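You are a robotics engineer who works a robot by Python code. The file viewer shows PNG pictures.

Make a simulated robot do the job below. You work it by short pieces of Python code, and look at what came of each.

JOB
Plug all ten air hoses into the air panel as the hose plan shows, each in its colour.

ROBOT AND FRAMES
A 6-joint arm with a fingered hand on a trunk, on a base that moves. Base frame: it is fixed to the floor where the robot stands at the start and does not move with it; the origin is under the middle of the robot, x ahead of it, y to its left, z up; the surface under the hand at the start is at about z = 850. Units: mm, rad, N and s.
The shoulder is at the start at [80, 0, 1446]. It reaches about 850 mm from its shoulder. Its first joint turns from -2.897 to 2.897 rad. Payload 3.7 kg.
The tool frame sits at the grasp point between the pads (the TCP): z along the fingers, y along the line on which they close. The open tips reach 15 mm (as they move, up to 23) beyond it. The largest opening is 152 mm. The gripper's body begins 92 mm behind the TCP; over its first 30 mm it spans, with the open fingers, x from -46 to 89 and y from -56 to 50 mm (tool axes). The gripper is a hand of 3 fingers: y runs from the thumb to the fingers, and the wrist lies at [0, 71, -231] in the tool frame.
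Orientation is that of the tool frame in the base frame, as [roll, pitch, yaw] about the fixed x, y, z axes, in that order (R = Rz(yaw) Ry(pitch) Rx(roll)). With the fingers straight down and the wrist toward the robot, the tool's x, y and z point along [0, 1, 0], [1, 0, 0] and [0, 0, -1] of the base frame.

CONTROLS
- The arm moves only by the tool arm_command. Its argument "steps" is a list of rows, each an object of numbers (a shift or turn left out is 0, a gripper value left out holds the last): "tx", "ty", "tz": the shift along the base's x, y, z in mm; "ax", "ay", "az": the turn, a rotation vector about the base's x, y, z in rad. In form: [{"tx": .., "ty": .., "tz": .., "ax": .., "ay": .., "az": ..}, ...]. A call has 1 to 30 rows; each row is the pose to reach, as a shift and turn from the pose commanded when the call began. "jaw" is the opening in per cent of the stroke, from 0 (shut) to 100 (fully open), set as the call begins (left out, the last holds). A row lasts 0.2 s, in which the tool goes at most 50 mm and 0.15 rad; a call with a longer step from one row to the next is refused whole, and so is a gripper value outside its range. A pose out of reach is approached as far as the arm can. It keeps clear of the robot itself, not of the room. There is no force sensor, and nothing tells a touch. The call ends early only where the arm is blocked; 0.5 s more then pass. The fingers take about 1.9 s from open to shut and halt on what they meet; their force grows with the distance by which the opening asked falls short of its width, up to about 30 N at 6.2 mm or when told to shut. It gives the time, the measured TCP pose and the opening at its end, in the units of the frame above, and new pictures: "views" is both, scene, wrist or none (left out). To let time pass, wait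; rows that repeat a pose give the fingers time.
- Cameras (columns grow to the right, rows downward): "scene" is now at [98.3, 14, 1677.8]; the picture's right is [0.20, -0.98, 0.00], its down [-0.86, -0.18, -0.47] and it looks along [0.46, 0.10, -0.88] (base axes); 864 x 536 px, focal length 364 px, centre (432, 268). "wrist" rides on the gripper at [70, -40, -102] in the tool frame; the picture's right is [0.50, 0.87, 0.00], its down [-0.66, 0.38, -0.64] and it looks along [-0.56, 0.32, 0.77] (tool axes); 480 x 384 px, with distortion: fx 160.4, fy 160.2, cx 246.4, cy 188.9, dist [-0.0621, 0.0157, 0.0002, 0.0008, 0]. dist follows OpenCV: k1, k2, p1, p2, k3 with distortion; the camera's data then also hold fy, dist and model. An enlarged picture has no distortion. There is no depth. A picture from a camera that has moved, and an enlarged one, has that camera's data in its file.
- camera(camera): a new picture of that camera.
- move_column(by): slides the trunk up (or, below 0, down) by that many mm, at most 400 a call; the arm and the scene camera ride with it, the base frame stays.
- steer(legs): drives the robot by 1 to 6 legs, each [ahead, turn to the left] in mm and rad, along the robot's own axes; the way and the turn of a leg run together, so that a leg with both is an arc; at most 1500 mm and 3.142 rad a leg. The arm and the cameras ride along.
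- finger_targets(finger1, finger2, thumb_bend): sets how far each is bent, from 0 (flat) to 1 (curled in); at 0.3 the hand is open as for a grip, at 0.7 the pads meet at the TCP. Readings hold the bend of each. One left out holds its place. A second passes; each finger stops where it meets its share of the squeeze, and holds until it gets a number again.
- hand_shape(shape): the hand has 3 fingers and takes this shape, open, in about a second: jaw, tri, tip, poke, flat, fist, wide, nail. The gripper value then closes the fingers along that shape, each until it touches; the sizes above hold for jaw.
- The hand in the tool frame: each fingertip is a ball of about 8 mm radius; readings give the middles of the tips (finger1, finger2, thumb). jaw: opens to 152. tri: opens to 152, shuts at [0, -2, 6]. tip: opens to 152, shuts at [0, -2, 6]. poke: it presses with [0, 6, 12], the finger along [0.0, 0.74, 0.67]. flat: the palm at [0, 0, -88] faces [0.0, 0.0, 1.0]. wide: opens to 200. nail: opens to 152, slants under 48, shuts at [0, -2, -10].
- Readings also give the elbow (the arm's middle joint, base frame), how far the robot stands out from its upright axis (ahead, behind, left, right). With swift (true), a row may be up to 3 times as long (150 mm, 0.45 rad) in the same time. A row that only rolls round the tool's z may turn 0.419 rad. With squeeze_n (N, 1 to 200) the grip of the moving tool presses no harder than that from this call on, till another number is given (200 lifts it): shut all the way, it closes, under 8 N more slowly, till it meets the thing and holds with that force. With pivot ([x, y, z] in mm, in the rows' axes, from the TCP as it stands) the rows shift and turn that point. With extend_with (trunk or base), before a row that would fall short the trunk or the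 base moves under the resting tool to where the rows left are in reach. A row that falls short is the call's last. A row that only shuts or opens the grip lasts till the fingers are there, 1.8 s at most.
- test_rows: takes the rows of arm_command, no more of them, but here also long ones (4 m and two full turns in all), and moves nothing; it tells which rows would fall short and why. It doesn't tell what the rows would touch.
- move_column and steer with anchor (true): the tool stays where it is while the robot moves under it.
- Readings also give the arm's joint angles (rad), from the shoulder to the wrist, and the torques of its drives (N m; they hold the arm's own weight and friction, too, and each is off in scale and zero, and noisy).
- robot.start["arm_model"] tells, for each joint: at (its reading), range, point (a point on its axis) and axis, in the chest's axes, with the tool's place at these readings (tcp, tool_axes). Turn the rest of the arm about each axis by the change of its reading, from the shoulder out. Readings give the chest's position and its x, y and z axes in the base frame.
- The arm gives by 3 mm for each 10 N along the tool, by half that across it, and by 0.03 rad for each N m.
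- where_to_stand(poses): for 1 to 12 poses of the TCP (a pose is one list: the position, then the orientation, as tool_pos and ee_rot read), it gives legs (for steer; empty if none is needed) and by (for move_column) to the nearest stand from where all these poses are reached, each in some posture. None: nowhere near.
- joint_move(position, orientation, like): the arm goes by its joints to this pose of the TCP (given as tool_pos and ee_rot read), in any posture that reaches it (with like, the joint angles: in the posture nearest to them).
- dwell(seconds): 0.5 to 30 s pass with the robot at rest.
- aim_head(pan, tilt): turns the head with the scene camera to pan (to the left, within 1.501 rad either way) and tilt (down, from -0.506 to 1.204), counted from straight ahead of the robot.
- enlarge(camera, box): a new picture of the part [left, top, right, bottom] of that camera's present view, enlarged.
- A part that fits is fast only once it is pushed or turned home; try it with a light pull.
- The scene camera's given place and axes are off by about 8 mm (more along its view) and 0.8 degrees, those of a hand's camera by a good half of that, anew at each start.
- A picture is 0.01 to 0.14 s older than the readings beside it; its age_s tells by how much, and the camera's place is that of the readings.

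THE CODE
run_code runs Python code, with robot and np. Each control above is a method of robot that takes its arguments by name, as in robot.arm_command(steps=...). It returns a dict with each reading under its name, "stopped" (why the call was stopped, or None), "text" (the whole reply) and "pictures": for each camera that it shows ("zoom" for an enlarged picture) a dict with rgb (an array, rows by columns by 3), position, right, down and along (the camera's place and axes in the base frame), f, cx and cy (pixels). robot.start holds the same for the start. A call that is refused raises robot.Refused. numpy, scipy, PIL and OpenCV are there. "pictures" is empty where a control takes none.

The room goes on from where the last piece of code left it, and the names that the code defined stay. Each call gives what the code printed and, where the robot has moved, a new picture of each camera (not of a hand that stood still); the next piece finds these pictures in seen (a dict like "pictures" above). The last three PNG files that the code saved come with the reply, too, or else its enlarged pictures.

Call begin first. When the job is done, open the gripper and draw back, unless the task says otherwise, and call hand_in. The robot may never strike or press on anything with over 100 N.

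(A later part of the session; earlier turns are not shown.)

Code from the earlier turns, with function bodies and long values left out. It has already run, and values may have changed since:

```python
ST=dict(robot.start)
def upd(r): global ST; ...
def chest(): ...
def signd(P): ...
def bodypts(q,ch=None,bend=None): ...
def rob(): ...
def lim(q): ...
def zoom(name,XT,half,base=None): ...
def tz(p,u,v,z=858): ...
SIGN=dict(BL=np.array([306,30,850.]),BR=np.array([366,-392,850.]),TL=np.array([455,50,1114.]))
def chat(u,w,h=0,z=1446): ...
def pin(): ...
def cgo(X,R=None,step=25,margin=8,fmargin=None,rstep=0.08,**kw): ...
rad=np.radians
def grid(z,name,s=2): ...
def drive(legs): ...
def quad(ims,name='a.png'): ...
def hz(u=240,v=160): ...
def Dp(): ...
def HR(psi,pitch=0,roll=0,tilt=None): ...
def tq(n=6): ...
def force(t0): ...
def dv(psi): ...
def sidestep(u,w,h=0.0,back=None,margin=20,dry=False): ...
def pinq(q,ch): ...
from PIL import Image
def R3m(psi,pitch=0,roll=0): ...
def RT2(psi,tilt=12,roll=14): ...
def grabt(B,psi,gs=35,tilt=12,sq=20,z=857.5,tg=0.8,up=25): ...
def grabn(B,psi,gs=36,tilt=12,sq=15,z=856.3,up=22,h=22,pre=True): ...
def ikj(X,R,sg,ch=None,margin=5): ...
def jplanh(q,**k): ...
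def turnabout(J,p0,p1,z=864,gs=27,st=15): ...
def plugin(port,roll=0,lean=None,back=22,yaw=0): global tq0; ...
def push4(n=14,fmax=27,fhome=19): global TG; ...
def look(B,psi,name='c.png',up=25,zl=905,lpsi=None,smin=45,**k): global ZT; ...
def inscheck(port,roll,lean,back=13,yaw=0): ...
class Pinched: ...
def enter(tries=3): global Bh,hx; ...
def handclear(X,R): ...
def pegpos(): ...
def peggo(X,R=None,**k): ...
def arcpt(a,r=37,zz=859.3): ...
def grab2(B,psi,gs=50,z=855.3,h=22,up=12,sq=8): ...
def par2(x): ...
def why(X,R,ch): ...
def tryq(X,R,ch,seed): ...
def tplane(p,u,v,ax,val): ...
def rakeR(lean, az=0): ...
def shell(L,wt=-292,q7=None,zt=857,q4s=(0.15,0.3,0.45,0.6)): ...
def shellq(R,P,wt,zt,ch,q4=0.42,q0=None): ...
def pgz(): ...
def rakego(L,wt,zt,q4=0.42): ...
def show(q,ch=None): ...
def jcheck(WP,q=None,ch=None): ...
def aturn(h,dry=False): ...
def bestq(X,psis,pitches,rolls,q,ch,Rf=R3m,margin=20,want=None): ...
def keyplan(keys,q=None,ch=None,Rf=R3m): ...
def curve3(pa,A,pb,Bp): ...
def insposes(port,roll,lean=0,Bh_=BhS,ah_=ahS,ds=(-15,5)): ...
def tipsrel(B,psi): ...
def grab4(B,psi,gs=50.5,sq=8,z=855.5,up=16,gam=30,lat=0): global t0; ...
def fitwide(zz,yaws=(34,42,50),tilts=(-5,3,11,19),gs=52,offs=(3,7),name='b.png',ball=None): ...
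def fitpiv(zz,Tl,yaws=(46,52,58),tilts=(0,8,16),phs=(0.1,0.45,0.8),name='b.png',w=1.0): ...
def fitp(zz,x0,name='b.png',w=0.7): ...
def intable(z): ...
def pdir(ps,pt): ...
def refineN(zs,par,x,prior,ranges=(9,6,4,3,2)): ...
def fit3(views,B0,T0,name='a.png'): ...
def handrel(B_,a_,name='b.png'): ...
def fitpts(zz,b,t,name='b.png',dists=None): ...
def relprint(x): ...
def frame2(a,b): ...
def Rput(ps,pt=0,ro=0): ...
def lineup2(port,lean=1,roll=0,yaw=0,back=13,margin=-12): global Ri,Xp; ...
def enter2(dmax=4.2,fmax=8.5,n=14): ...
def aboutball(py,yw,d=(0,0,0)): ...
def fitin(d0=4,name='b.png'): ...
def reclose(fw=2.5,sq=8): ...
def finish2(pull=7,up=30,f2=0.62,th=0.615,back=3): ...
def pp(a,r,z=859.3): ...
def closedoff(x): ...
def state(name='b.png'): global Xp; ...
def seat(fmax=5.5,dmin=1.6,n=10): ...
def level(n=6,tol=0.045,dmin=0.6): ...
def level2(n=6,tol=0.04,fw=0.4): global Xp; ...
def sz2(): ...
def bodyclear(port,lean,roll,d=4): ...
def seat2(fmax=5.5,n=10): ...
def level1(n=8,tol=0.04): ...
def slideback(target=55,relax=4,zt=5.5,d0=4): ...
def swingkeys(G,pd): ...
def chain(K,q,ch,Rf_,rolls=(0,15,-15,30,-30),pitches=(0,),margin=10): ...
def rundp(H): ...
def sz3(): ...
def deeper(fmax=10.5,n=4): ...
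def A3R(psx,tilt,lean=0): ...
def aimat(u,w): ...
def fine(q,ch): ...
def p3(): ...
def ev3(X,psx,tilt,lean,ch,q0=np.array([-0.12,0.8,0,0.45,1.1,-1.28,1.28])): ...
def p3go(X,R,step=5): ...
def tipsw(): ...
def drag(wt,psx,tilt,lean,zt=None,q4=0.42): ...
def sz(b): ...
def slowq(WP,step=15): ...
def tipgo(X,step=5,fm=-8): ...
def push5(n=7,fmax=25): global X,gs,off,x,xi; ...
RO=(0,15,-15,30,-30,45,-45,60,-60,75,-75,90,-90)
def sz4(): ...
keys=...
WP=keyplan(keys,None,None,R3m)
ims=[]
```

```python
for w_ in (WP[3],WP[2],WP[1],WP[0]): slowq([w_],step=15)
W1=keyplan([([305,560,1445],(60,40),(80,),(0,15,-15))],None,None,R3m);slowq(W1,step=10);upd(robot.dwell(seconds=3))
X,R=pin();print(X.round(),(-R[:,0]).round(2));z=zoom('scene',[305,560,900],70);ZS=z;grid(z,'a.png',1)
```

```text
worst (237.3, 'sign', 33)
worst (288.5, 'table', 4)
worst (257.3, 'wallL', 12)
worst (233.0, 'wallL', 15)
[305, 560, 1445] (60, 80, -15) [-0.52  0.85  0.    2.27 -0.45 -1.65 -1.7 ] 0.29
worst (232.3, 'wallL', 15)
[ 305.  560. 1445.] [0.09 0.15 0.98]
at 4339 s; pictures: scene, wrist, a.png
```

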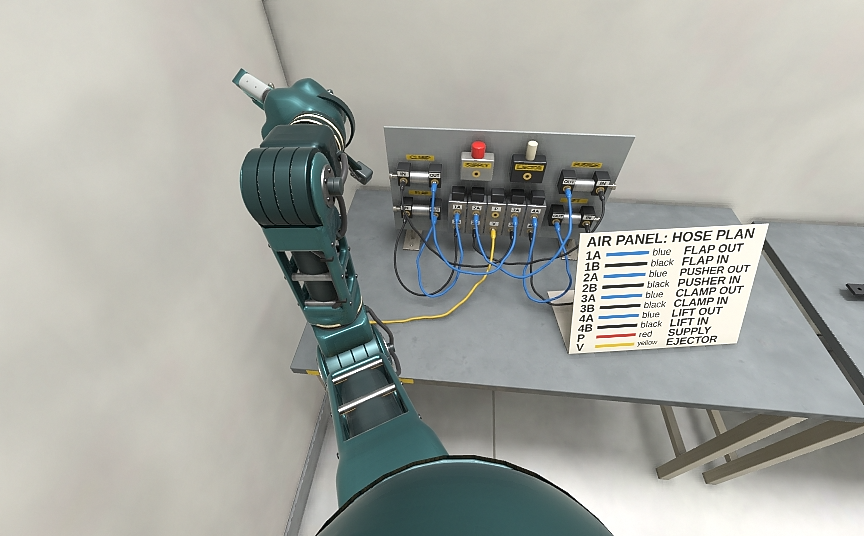

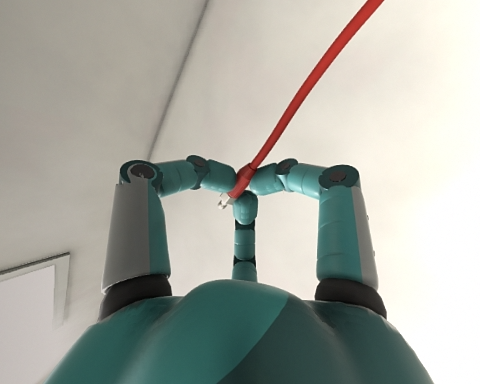

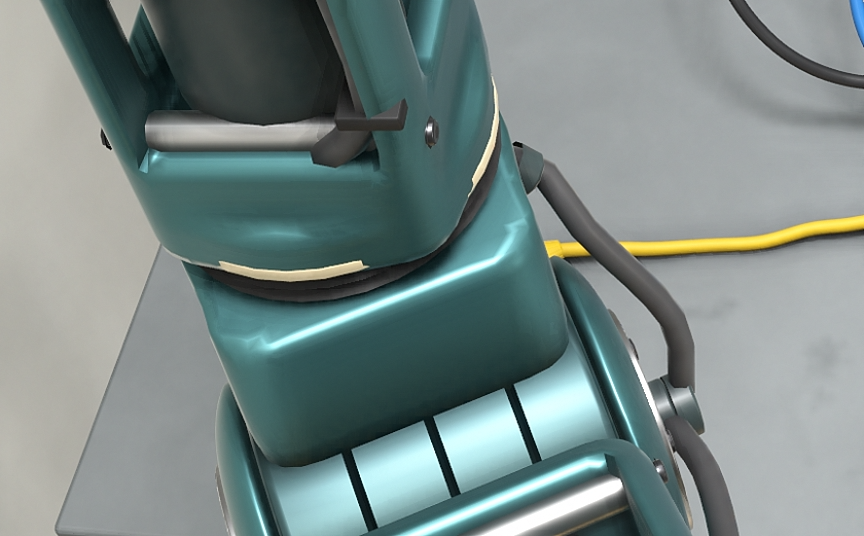

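```python
W1=keyplan([([300,590,1445],(75,),(84,),(5,))],None,None,R3m);slowq(W1,step=8);upd(robot.dwell(seconds=4))
X,R=pin();print(X.round(),(-R[:,0]).round(2));z=zoom('scene',[300,590,900],70);ZS=z;grid(z,'a.png',1)
```

```text
[300, 590, 1445] (75, 84, 5) [-0.23  0.86  0.    2.04  0.46 -1.44 -1.74] 0.52
worst (208.5, 'wallL', 24)
[ 300.  590. 1445.] [0.03 0.1  0.99]
at 4347 s; pictures: scene, wrist, a.png
```

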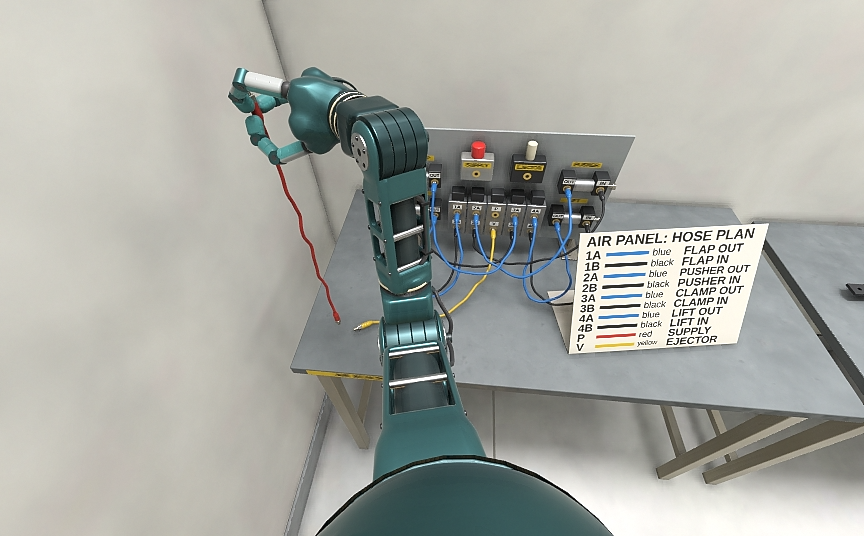

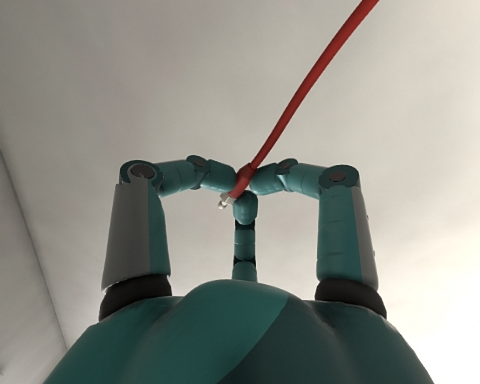

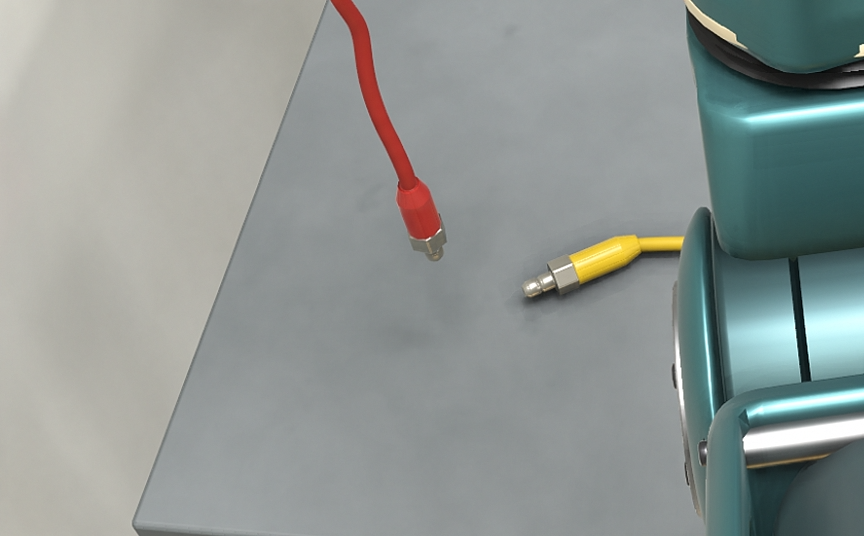

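```python
def sz5(): return robot.enlarge(camera='scene',box=[300,285,420,360])['pictures']['zoom']['rgb']
R=pin()[1];ims=[]
for X in ([295,605,1408],[295,585,1396],[295,550,1388],[295,515,1376]):
    cgo(np.array(X,float),R,step=6);ims.append(sz5())
quad(ims);print(np.round(ST['joint angles'],2))
```

```text
[-0.03  0.65  0.    2.12  0.67 -1.36 -1.86]
at 4354 s; pictures: scene, wrist, a.png
```

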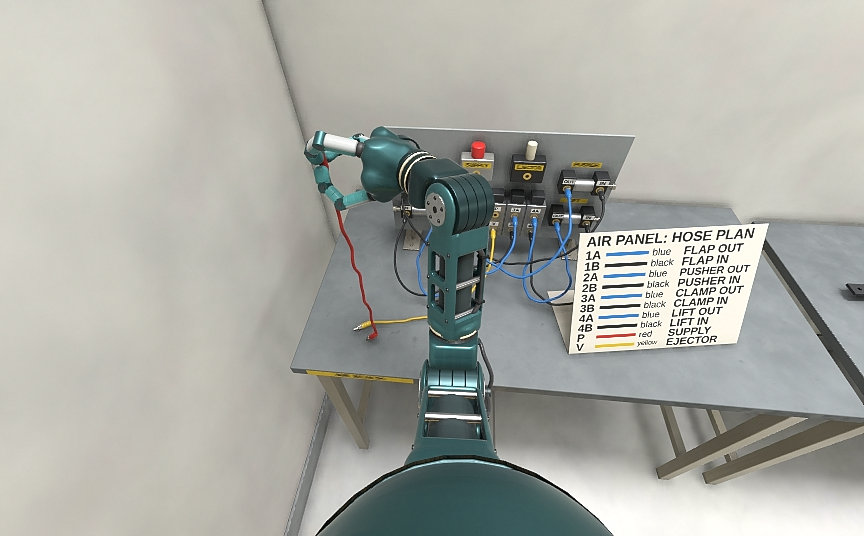

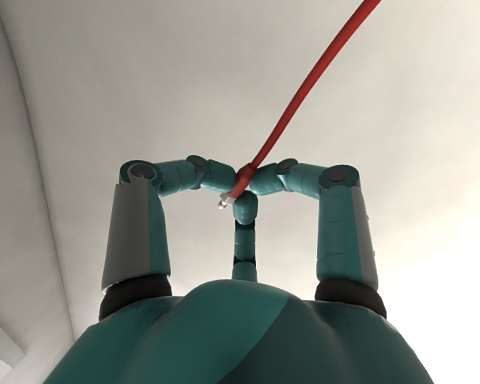

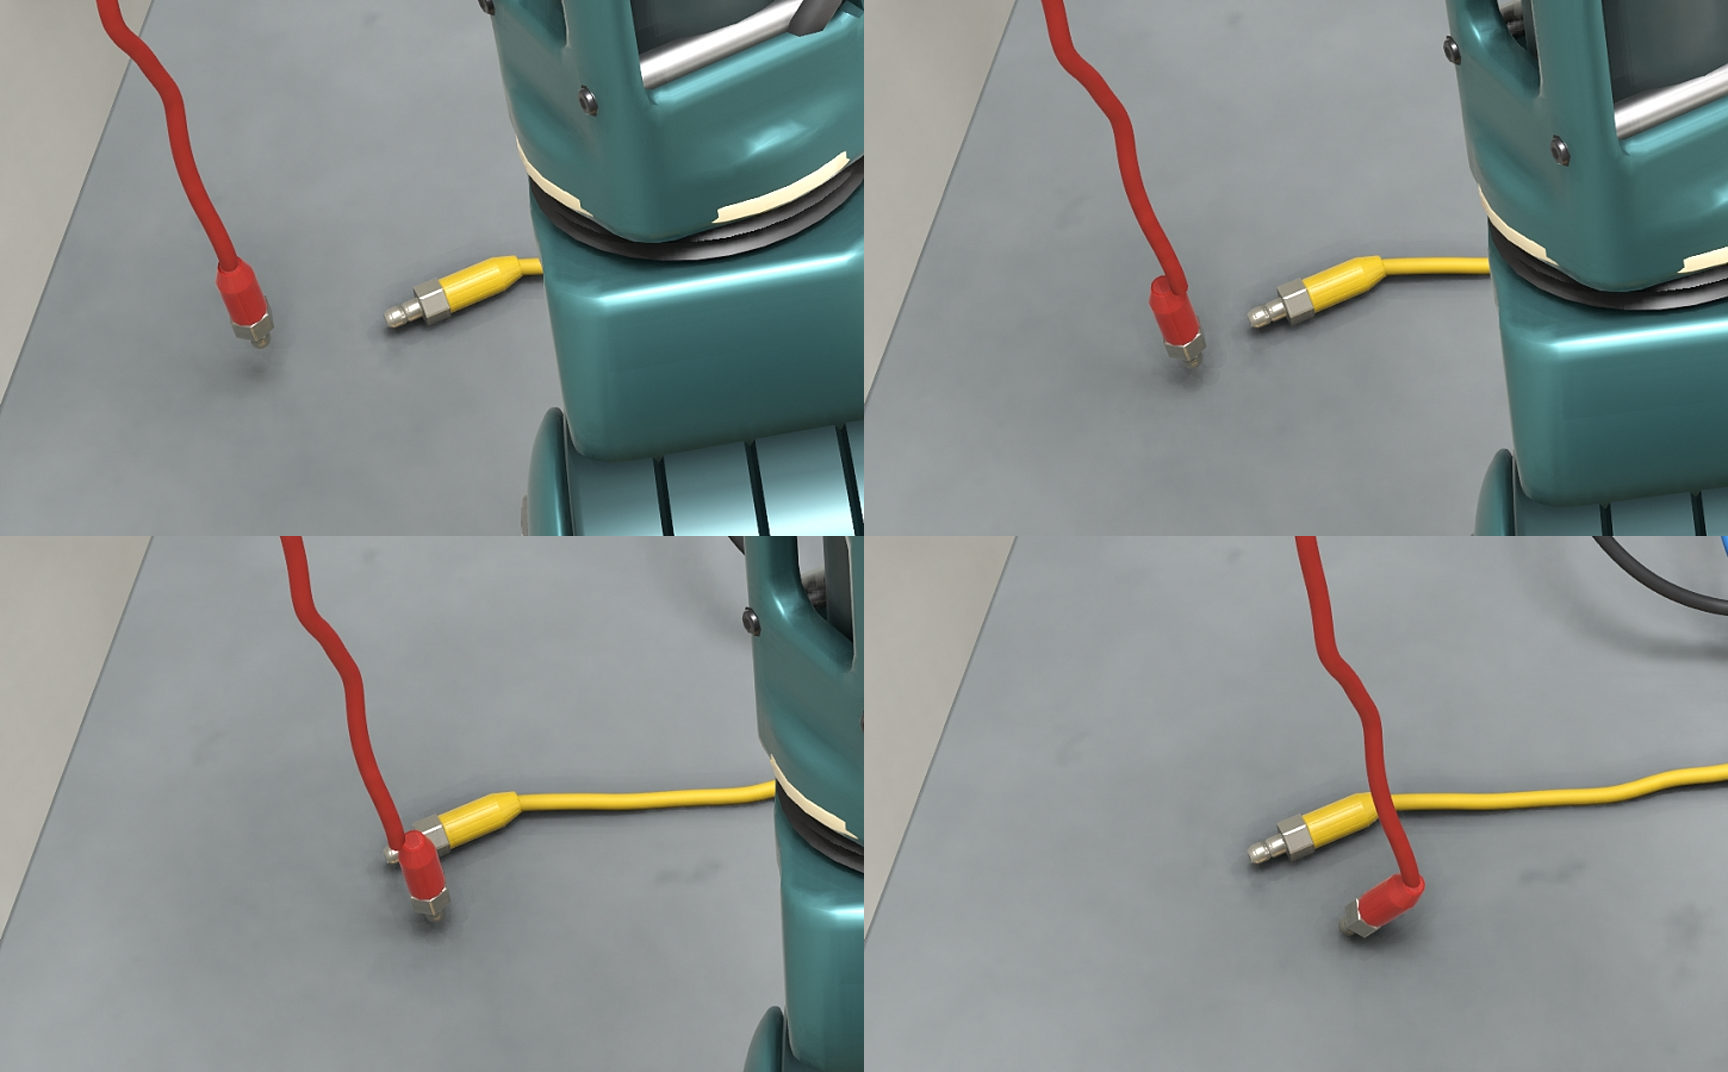

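```python
keys=[([295,475,1350],(0,20,-20,40),(78,70),RO),([296,420,1322],(-60,-40,-75),(66,58),RO),
([300,340,1275],(-85,-70,-55),(50,40,30),RO),
([305,235,1175],(-88,-75,-60),(38,30,20),RO),
([316,160,1050],(-85,-75),(22,14),RO),
([324,135,940],(-76,-70),(8,4),RO)]
WP=keyplan(keys,None,None,R3m);assert len(WP)==6;ims=[]
qs=jcheck(WP[:2]);print(np.array([pinq(q,chest())[0] for q in qs[::3]]).round())
```

```text
[295, 475, 1350] (0, 78, 75) [ 0.05  0.57  0.    2.18  0.66 -1.43 -1.69] 0.39
[296, 420, 1322] (-40, 66, 90) [ 0.01  0.39  0.    2.43  0.21 -1.52 -1.31] 0.14
[300, 340, 1275] (-55, 50, 90) [ 0.13  0.27  0.    2.45  0.15 -1.58 -1.06] 0.12
[305, 235, 1175] (-75, 38, 75) [ 0.12  0.17  0.    2.34 -0.27 -1.67 -0.73] 0.23
[316, 160, 1050] (-85, 22, 60) [ 0.24  0.22  0.    1.96 -0.23 -1.72 -0.47] 0.29
[324, 135, 940] (-76, 8, 45) [ 0.38  0.38  0.    1.46 -0.06 -1.69 -0.63] 0.31
worst (274.3, 'table', 4)
[[ 295.  505. 1368.]
 [ 295.  475. 1350.]
 [ 298.  463. 1339.]
 [ 299.  447. 1330.]
 [ 297.  427. 1324.]]
at 4354 s; pictures: none, as the robot has not moved
```

```python
for ww in (WP[:2],WP[2:4],WP[4:]):
    slowq(ww,step=15);ims.append(sz([290,260,530,409]));print(pin()[0].round(),Dp())
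quad(ims)
```

```text
worst (274.3, 'table', 4)
[ 296.  420. 1322.] 25.7
worst (216.1, 'sign', 30)
[ 305.  235. 1175.] 25.7
worst (58.2, 'table', 30)
[324. 135. 940.] 25.7
at 4373 s; pictures: scene, wrist, a.png
```

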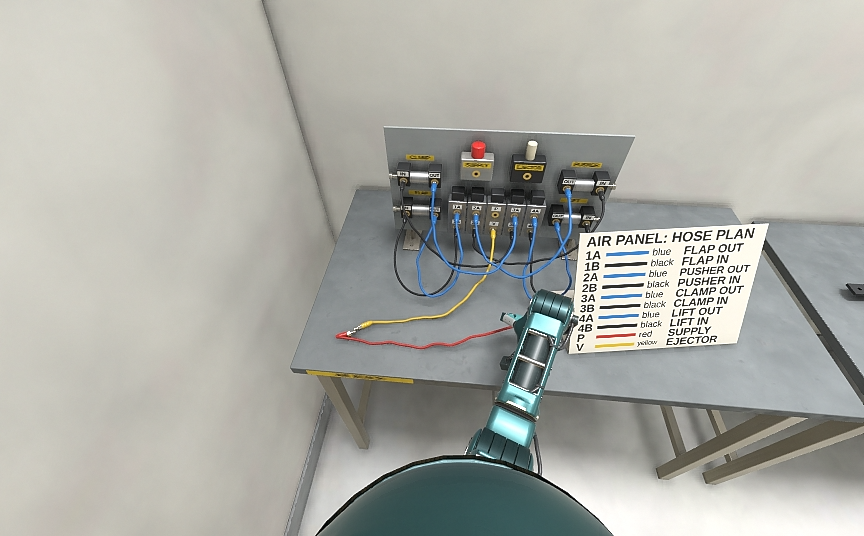

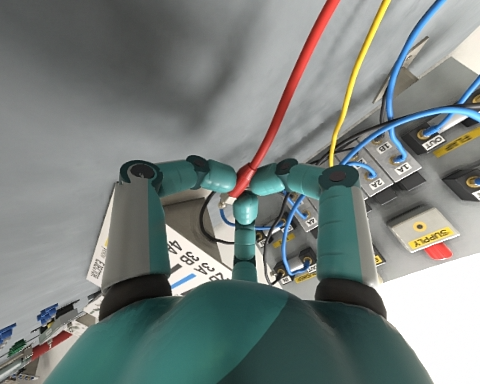

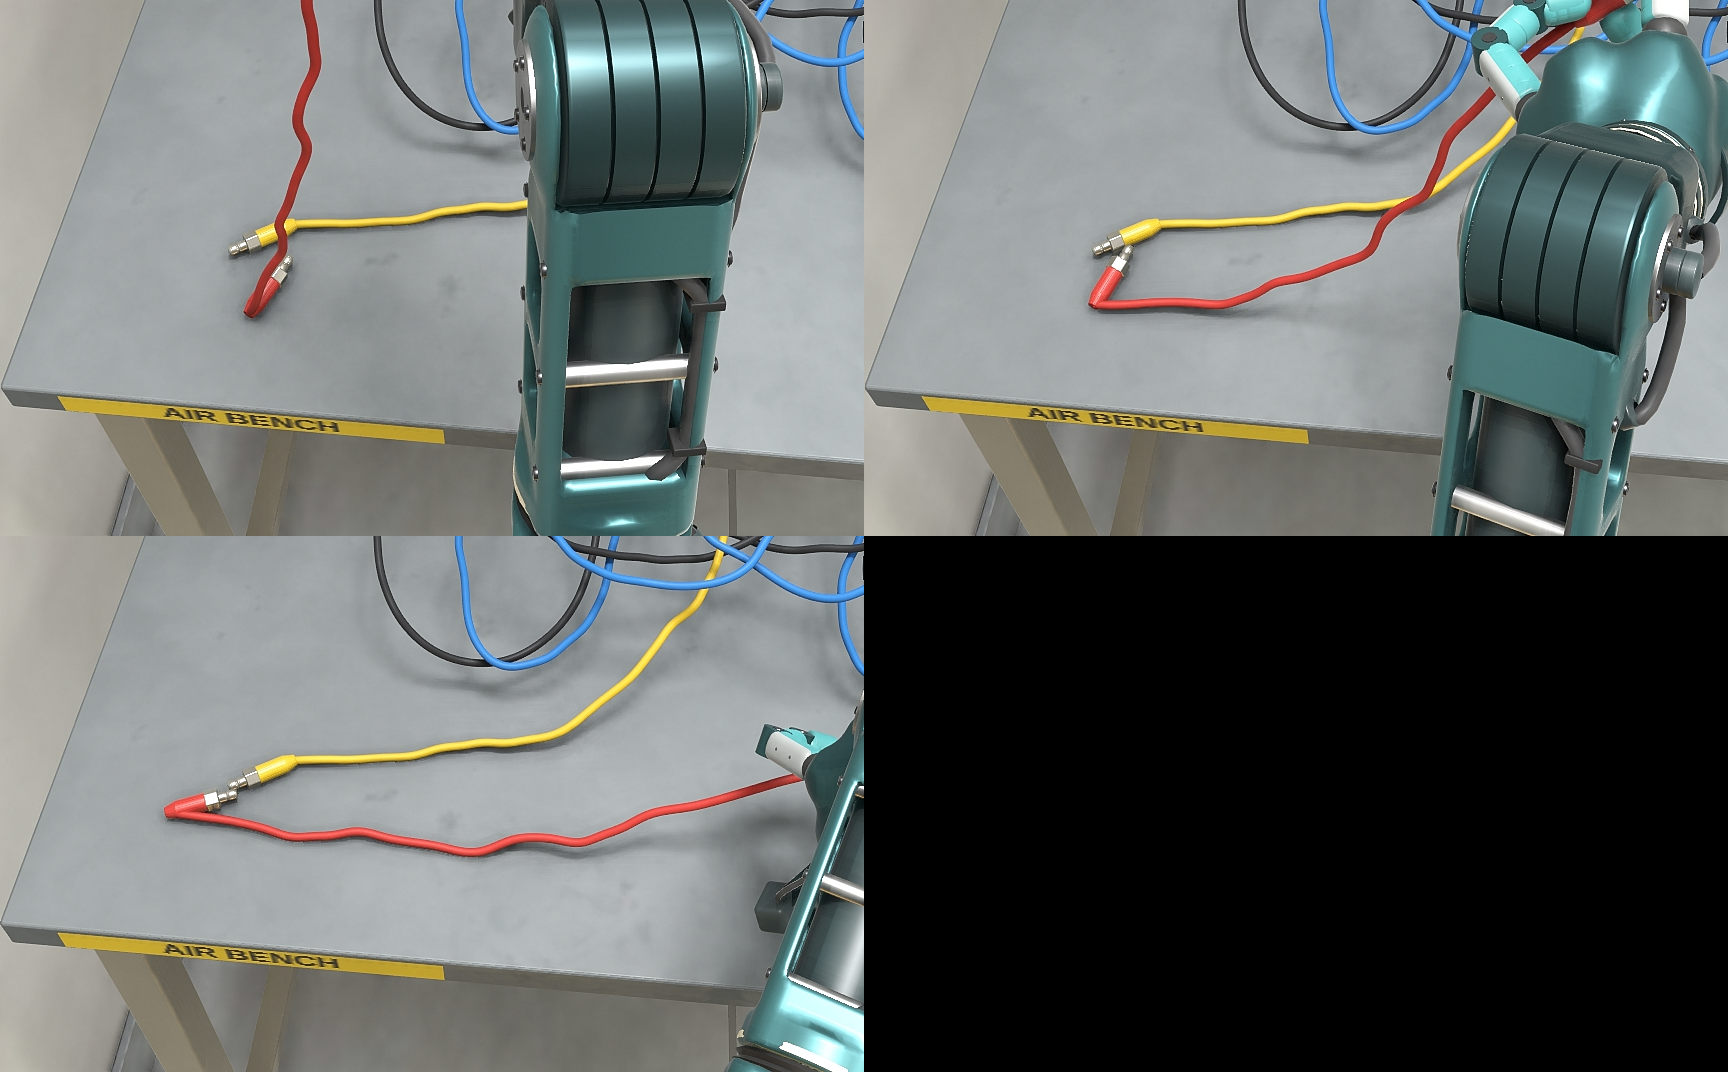

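```python
slowq(WP[4::-1],step=20)
keys=[([295,560,1420],(-50,),(72,),(90,)),([295,640,1445],(-60,),(74,),(90,))]
W1=keyplan(keys,None,None,R3m);slowq(W1,step=8);upd(robot.dwell(seconds=5))
keys=[([295,655,1405],(-60,),(74,),(90,)),([295,635,1391],(-60,),(73,),(90,)),([295,598,1381],(-62,),(71,),(90,)),([295,555,1367],(-66,),(68,),(90,)),([295,495,1342],(-72,),(62,),(90,)),
([295,390,1290],(-82,),(52,),(90,)),([295,255,1190],(-88,),(40,),(75,90)),([300,150,1060],(-88,-85),(22,14),RO),([304,108,945],(-80,-76),(8,4),RO)]
WP=keyplan(keys,None,None,R3m)
```

```text
worst (66.9, 'table', 30)
[295, 560, 1420] (-50, 72, 90) [-0.59  0.73  0.    2.32 -0.57 -1.69 -1.27] 0.25
[295, 640, 1445] (-60, 74, 90) [-0.87  0.86  0.    2.01 -1.01 -1.61 -1.12] 0.4
worst (139.6, 'wallL', 12)
[295, 655, 1405] (-60, 74, 90) [-0.89  0.77  0.    1.97 -1.03 -1.55 -1.01] 0.46
[295, 635, 1391] (-60, 73, 90) [-0.86  0.72  0.    2.04 -1.   -1.55 -1.01] 0.45
[295, 598, 1381] (-62, 71, 90) [-0.81  0.66  0.    2.14 -0.97 -1.59 -1.03] 0.42
[295, 555, 1367] (-66, 68, 90) [-0.76  0.61  0.    2.22 -0.97 -1.64 -1.  ] 0.34
[295, 495, 1342] (-72, 62, 90) [-0.67  0.52  0.    2.32 -0.95 -1.7  -0.92] 0.25
[295, 390, 1290] (-82, 52, 90) [-0.46  0.34  0.    2.42 -0.83 -1.73 -0.73] 0.14
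[295, 255, 1190] (-88, 40, 75) [-0.13  0.21  0.    2.35 -0.65 -1.81 -0.53] 0.19
[300, 150, 1060] (-88, 22, 60) [ 0.26  0.21  0.    2.03 -0.25 -1.78 -0.46] 0.23
[304, 108, 945] (-80, 8, 45) [ 0.44  0.36  0.    1.53 -0.07 -1.73 -0.62] 0.28
at 4405 s; pictures: scene, wrist
```

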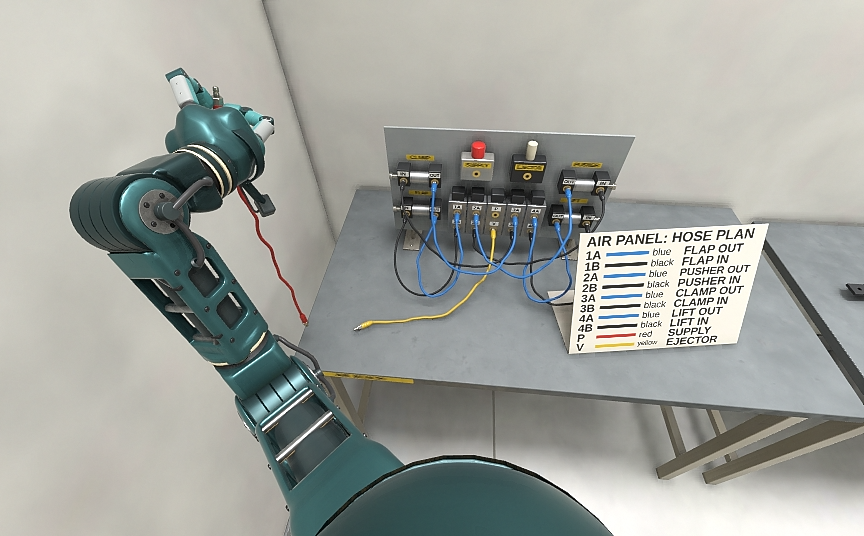

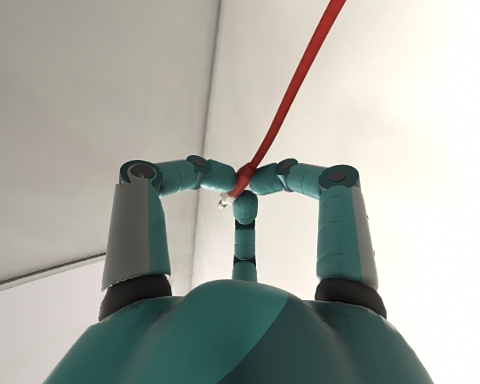

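```python
z=zoom('scene',[295,660,905],60);ZS=z;grid(z,'a.png',1)
im=z['rgb'].astype(int);m=(im[...,0]>110)&(im[...,1]<70)&(im[...,2]<70);ys,xs=np.nonzero(m);k=ys>ys.max()-12;print(xs[k].mean(),ys.max())
for zz in (915,925,935): print(tz(z,xs[k].mean(),ys.max()-6,zz).round())
```

```text
394.6534296028881 257
[295. 670. 915.]
[289. 665. 925.]
[283. 660. 935.]
at 4405 s; pictures: a.png
```

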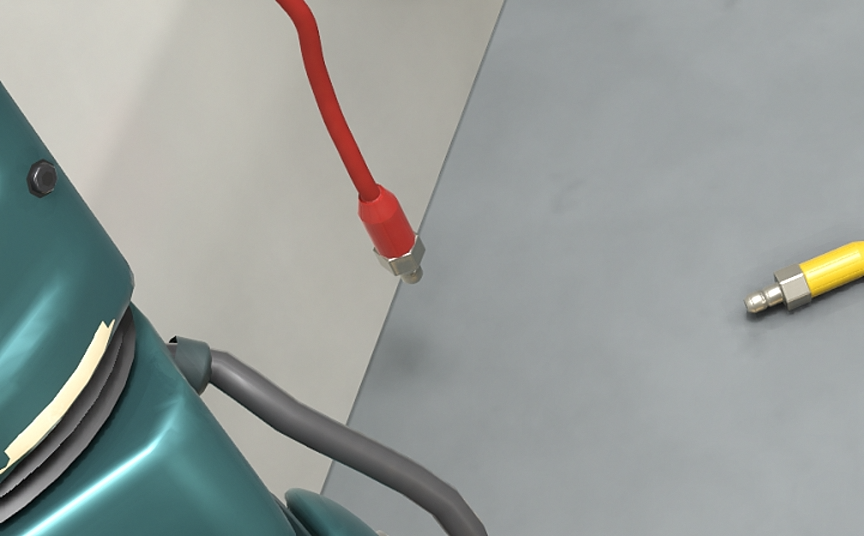

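```python
keys[:5]=[([298,638,1400],(-60,),(74,),(90,)),([298,618,1386],(-60,),(73,),(90,)),([298,582,1375],(-62,),(71,),(90,)),([298,540,1359],(-66,),(68,),(90,)),([298,485,1333],(-72,),(62,),(90,))]
WP=keyplan(keys,None,None,R3m);ims=[]
def sz5(): return robot.enlarge(camera='scene',box=[280,290,400,365])['pictures']['zoom']['rgb']
slowq(WP[:1],step=6);upd(robot.dwell(seconds=1.5))
for w_ in WP[1:5]:
    slowq([w_],step=7);ims.append(sz5())
quad(ims)
```

```text
[298, 638, 1400] (-60, 74, 90) [-0.86  0.74  0.    2.02 -1.   -1.55 -1.03] 0.46
[298, 618, 1386] (-60, 73, 90) [-0.82  0.69  0.    2.09 -0.96 -1.55 -1.03] 0.46
[298, 582, 1375] (-62, 71, 90) [-0.77  0.63  0.    2.17 -0.93 -1.59 -1.04] 0.39
[298, 540, 1359] (-66, 68, 90) [-0.72  0.57  0.    2.25 -0.93 -1.63 -1.01] 0.31
[298, 485, 1333] (-72, 62, 90) [-0.64  0.48  0.    2.33 -0.92 -1.68 -0.91] 0.24
[295, 390, 1290] (-82, 52, 90) [-0.46  0.34  0.    2.42 -0.83 -1.73 -0.73] 0.14
[295, 255, 1190] (-88, 40, 75) [-0.13  0.21  0.    2.35 -0.65 -1.81 -0.53] 0.19
[300, 150, 1060] (-88, 22, 60) [ 0.26  0.21  0.    2.03 -0.25 -1.78 -0.46] 0.23
[304, 108, 945] (-80, 8, 45) [ 0.44  0.36  0.    1.53 -0.07 -1.73 -0.62] 0.28
worst (139.1, 'wallL', 12)
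worst (151.3, 'wallL', 12)
worst (177.2, 'wallL', 12)
worst (211.9, 'wallL', 12)
worst (253.8, 'wallL', 12)
at 4416 s; pictures: scene, wrist, a.png
```

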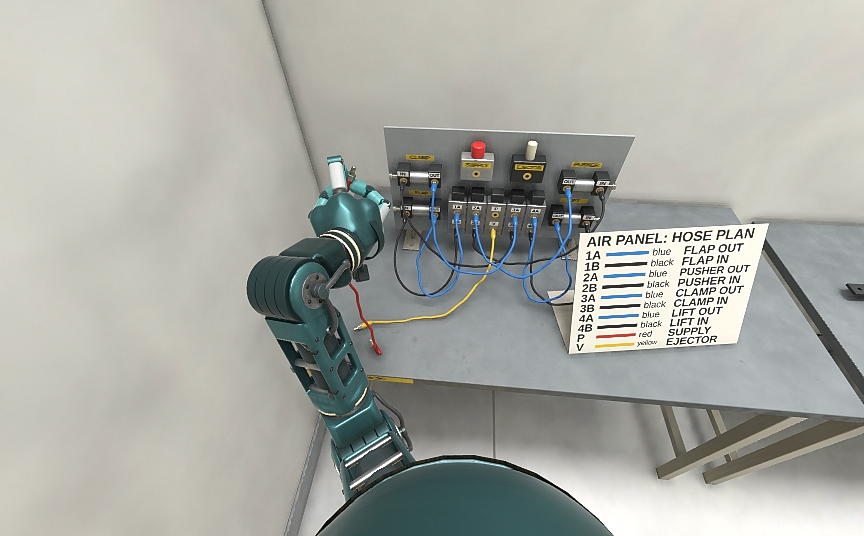

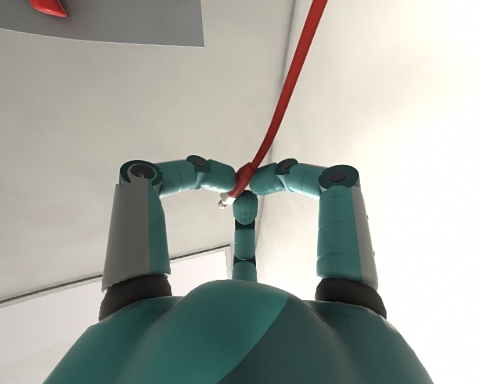

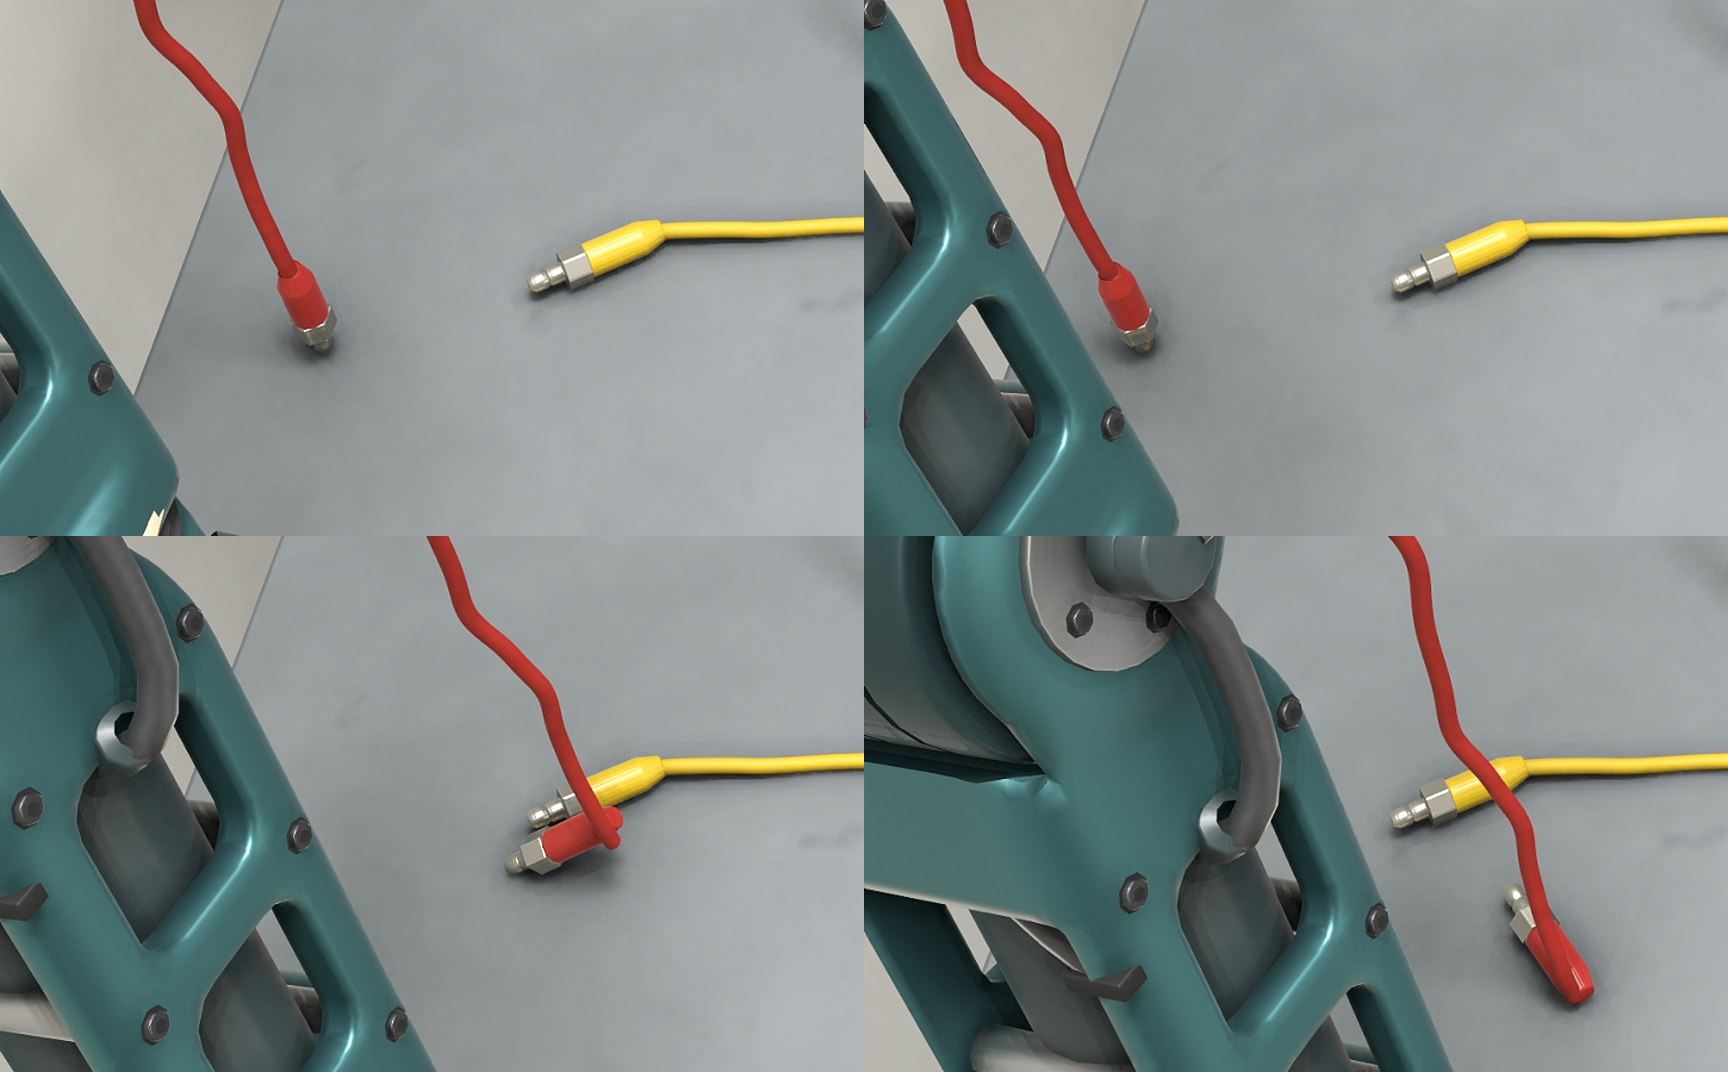

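```python
keys=[([325,390,1300],(-82,),(52,),(90,)),([330,250,1215],(-88,),(42,),(75,90)),([325,150,1110],(-88,-85),(28,20),RO),([312,105,1010],(-85,-80),(16,10),RO),([306,100,940],(-80,-76),(8,4),RO)]
WP=keyplan(keys,None,None,R3m);ims=[]
for w_ in WP[:4]:
    slowq([w_],step=14);ims.append(sz([300,285,480,397]))
quad(ims)
```

```text
[325, 390, 1300] (-82, 52, 90) [-0.41  0.41  0.    2.33 -0.79 -1.71 -0.73] 0.24
[330, 250, 1215] (-88, 42, 75) [-0.11  0.34  0.    2.25 -0.66 -1.82 -0.59] 0.19
[325, 150, 1110] (-85, 28, 60) [ 0.22  0.32  0.    2.04 -0.34 -1.85 -0.56] 0.16
[312, 105, 1010] (-85, 16, 60) [ 0.44  0.24  0.    1.8  -0.06 -1.6  -0.58] 0.41
[306, 100, 940] (-80, 8, 45) [ 0.46  0.37  0.    1.49 -0.06 -1.7  -0.64] 0.31
worst (287.2, 'table', 4)
worst (229.1, 'sign', 33)
worst (138.9, 'sign', 24)
worst (81.2, 'sign', 24)
at 4429 s; pictures: scene, wrist, a.png
```

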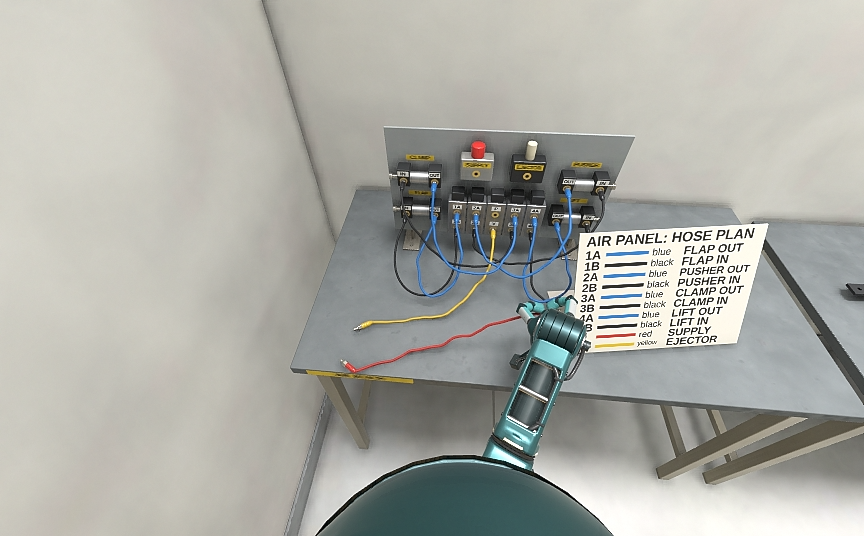

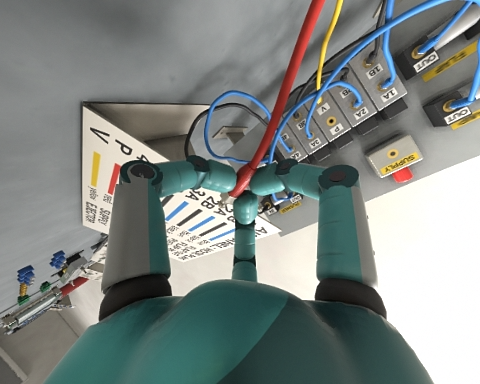

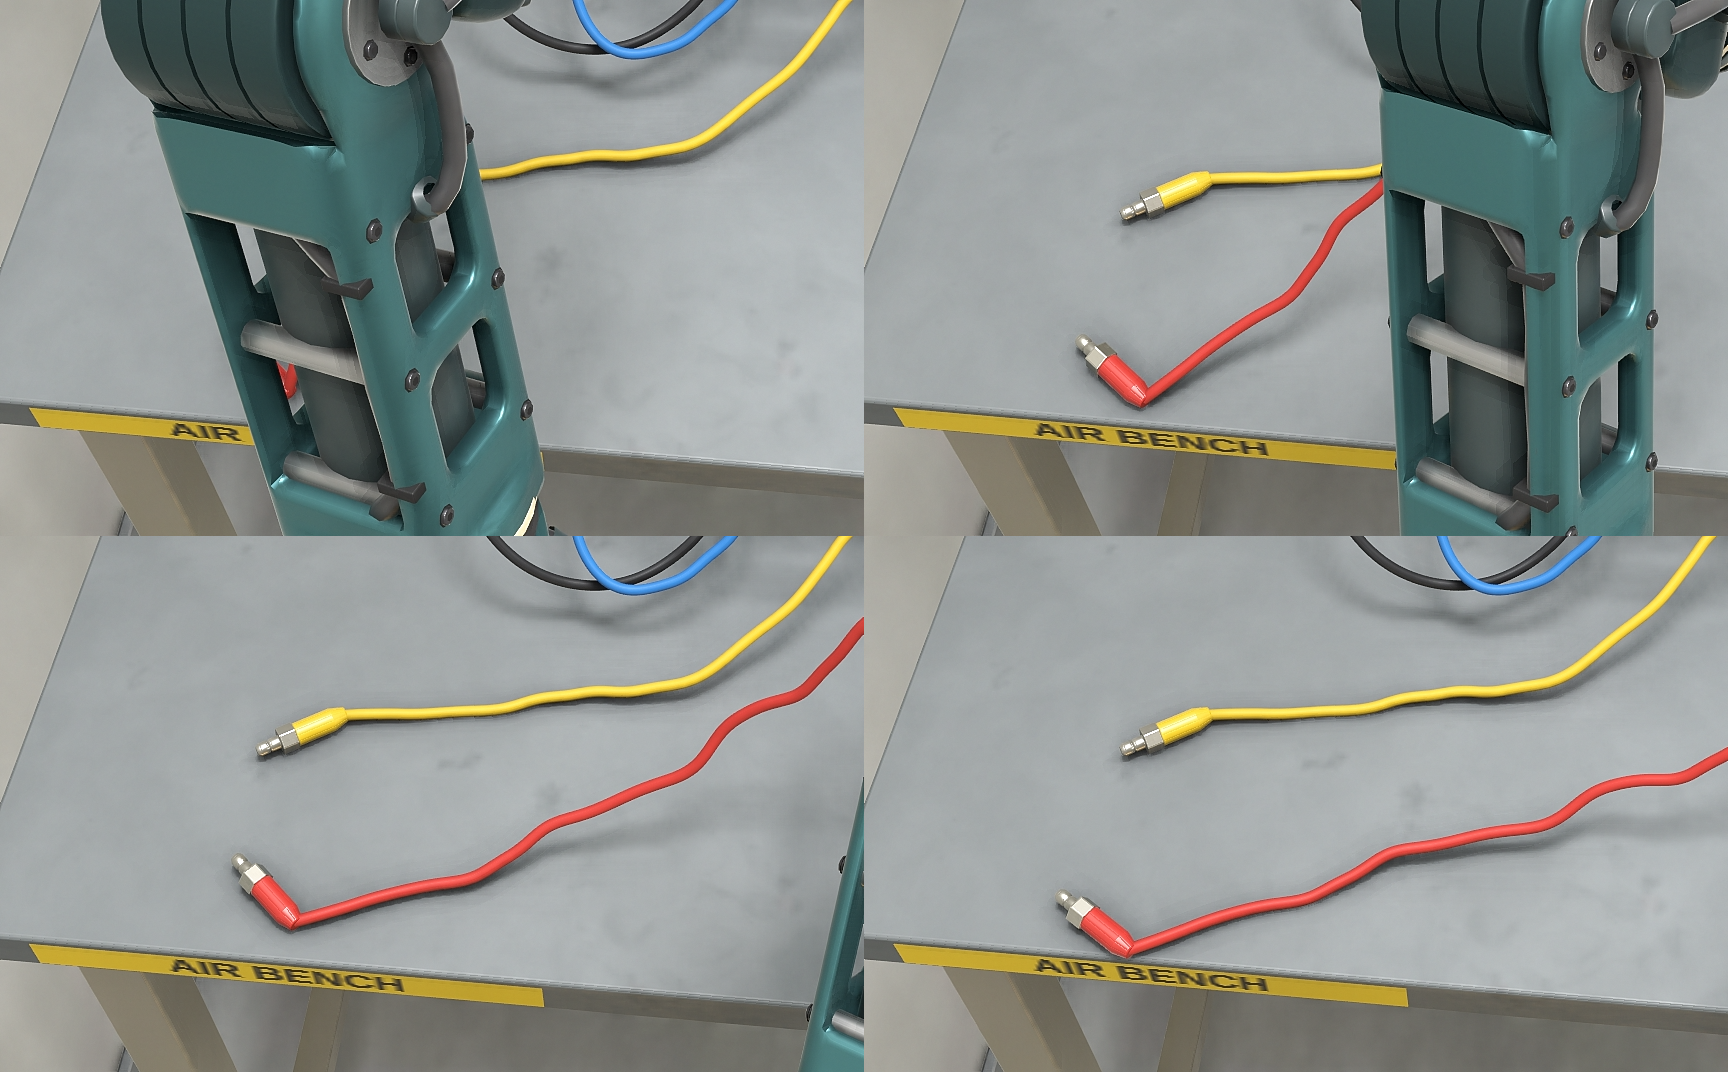

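```python
c1=chat(-194,297,0,1410);c2=chat(-50,398,0,1470);c3=chat(-70,330,0,1470)
for u,w,ps in ((290,60,-90),(275,60,-90),(285,70,-80),(270,50,-85),(300,75,-75),(260,40,-90)):
    X=np.array([u,w,862.]);R=R3m(ps,0,5);q,e=tryq(X,R,c1,[0.4,0.7,0,0.7,-0.3,-1.8,-0.6]);Bx=X+21*dv(rad(ps));Gx=Bx-39.5*dv(rad(ps));Gx[2]=858
    def sg(q,c): A=bodypts(q,c);return round((signd(A[:,:3])-A[:,3]).min())
    o=[]
    for c in (c2,c3):
        q2,e2=tryq(Gx,HR(ps,0,0,0),c,[0.5,0.3,0,1.1,-0.7,-1.5,-1.3])
        with Pinched(): o.append((round(e2,1),round(lim(q2),2),sg(q2,c)))
    print(u,w,ps,round(e,1),round(lim(q),2),sg(q,c1),o)
print(SIGN)
```

```text
290 60 -90 0.0 0.24 -6 [(np.float64(0.0), 0.42, 16), (np.float64(0.0), 0.28, 16)]
275 60 -90 0.0 0.1 7 [(np.float64(0.0), 0.41, 16), (np.float64(0.0), 0.26, 16)]
285 70 -80 0.0 0.13 -6 [(np.float64(0.0), 0.47, 33), (np.float64(0.0), 0.33, 33)]
270 50 -85 0.0 0.12 10 [(np.float64(0.0), 0.47, 11), (np.float64(0.0), 0.32, 11)]
300 75 -75 0.0 0.22 -1 [(np.float64(0.0), 0.5, 38), (np.float64(0.0), 0.36, 38)]
260 40 -90 0.0 0.09 21 [(np.float64(0.0), 0.45, 3), (np.float64(0.0), 0.3, 3)]
{'BL': array([306.,  30., 850.]), 'BR': array([ 366., -392.,  850.]), 'TL': array([ 455.,   50., 1114.])}
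at 4429 s; pictures: none, as the robot has not moved
```

```python
keys=[([350,130,1120],(-80,),(28,20),RO),([400,190,1225],(-70,-80),(42,35),RO),([435,255,1290],(-62,-72),(52,45),RO)]
WP=keyplan(keys,None,None,R3m);ims=[];t0=tq(1)
for w_ in WP:
    slowq([w_],step=12);ims.append(sz([300,285,480,397]))
quad(ims)
```

```text
[350, 130, 1120] (-80, 28, 75) [ 0.4   0.28  0.    1.97 -0.02 -1.49 -0.73] 0.52
[400, 190, 1225] (-70, 42, 75) [ 0.24  0.49  0.    2.02 -0.14 -1.6  -0.9 ] 0.41
[435, 255, 1290] (-62, 52, 75) [ 0.11  0.63  0.    1.97 -0.22 -1.58 -1.02] 0.43
worst (88.1, 'sign', 24)
worst (108.4, 'sign', 33)
worst (152.7, 'sign', 30)
at 4439 s; pictures: scene, wrist, a.png
```

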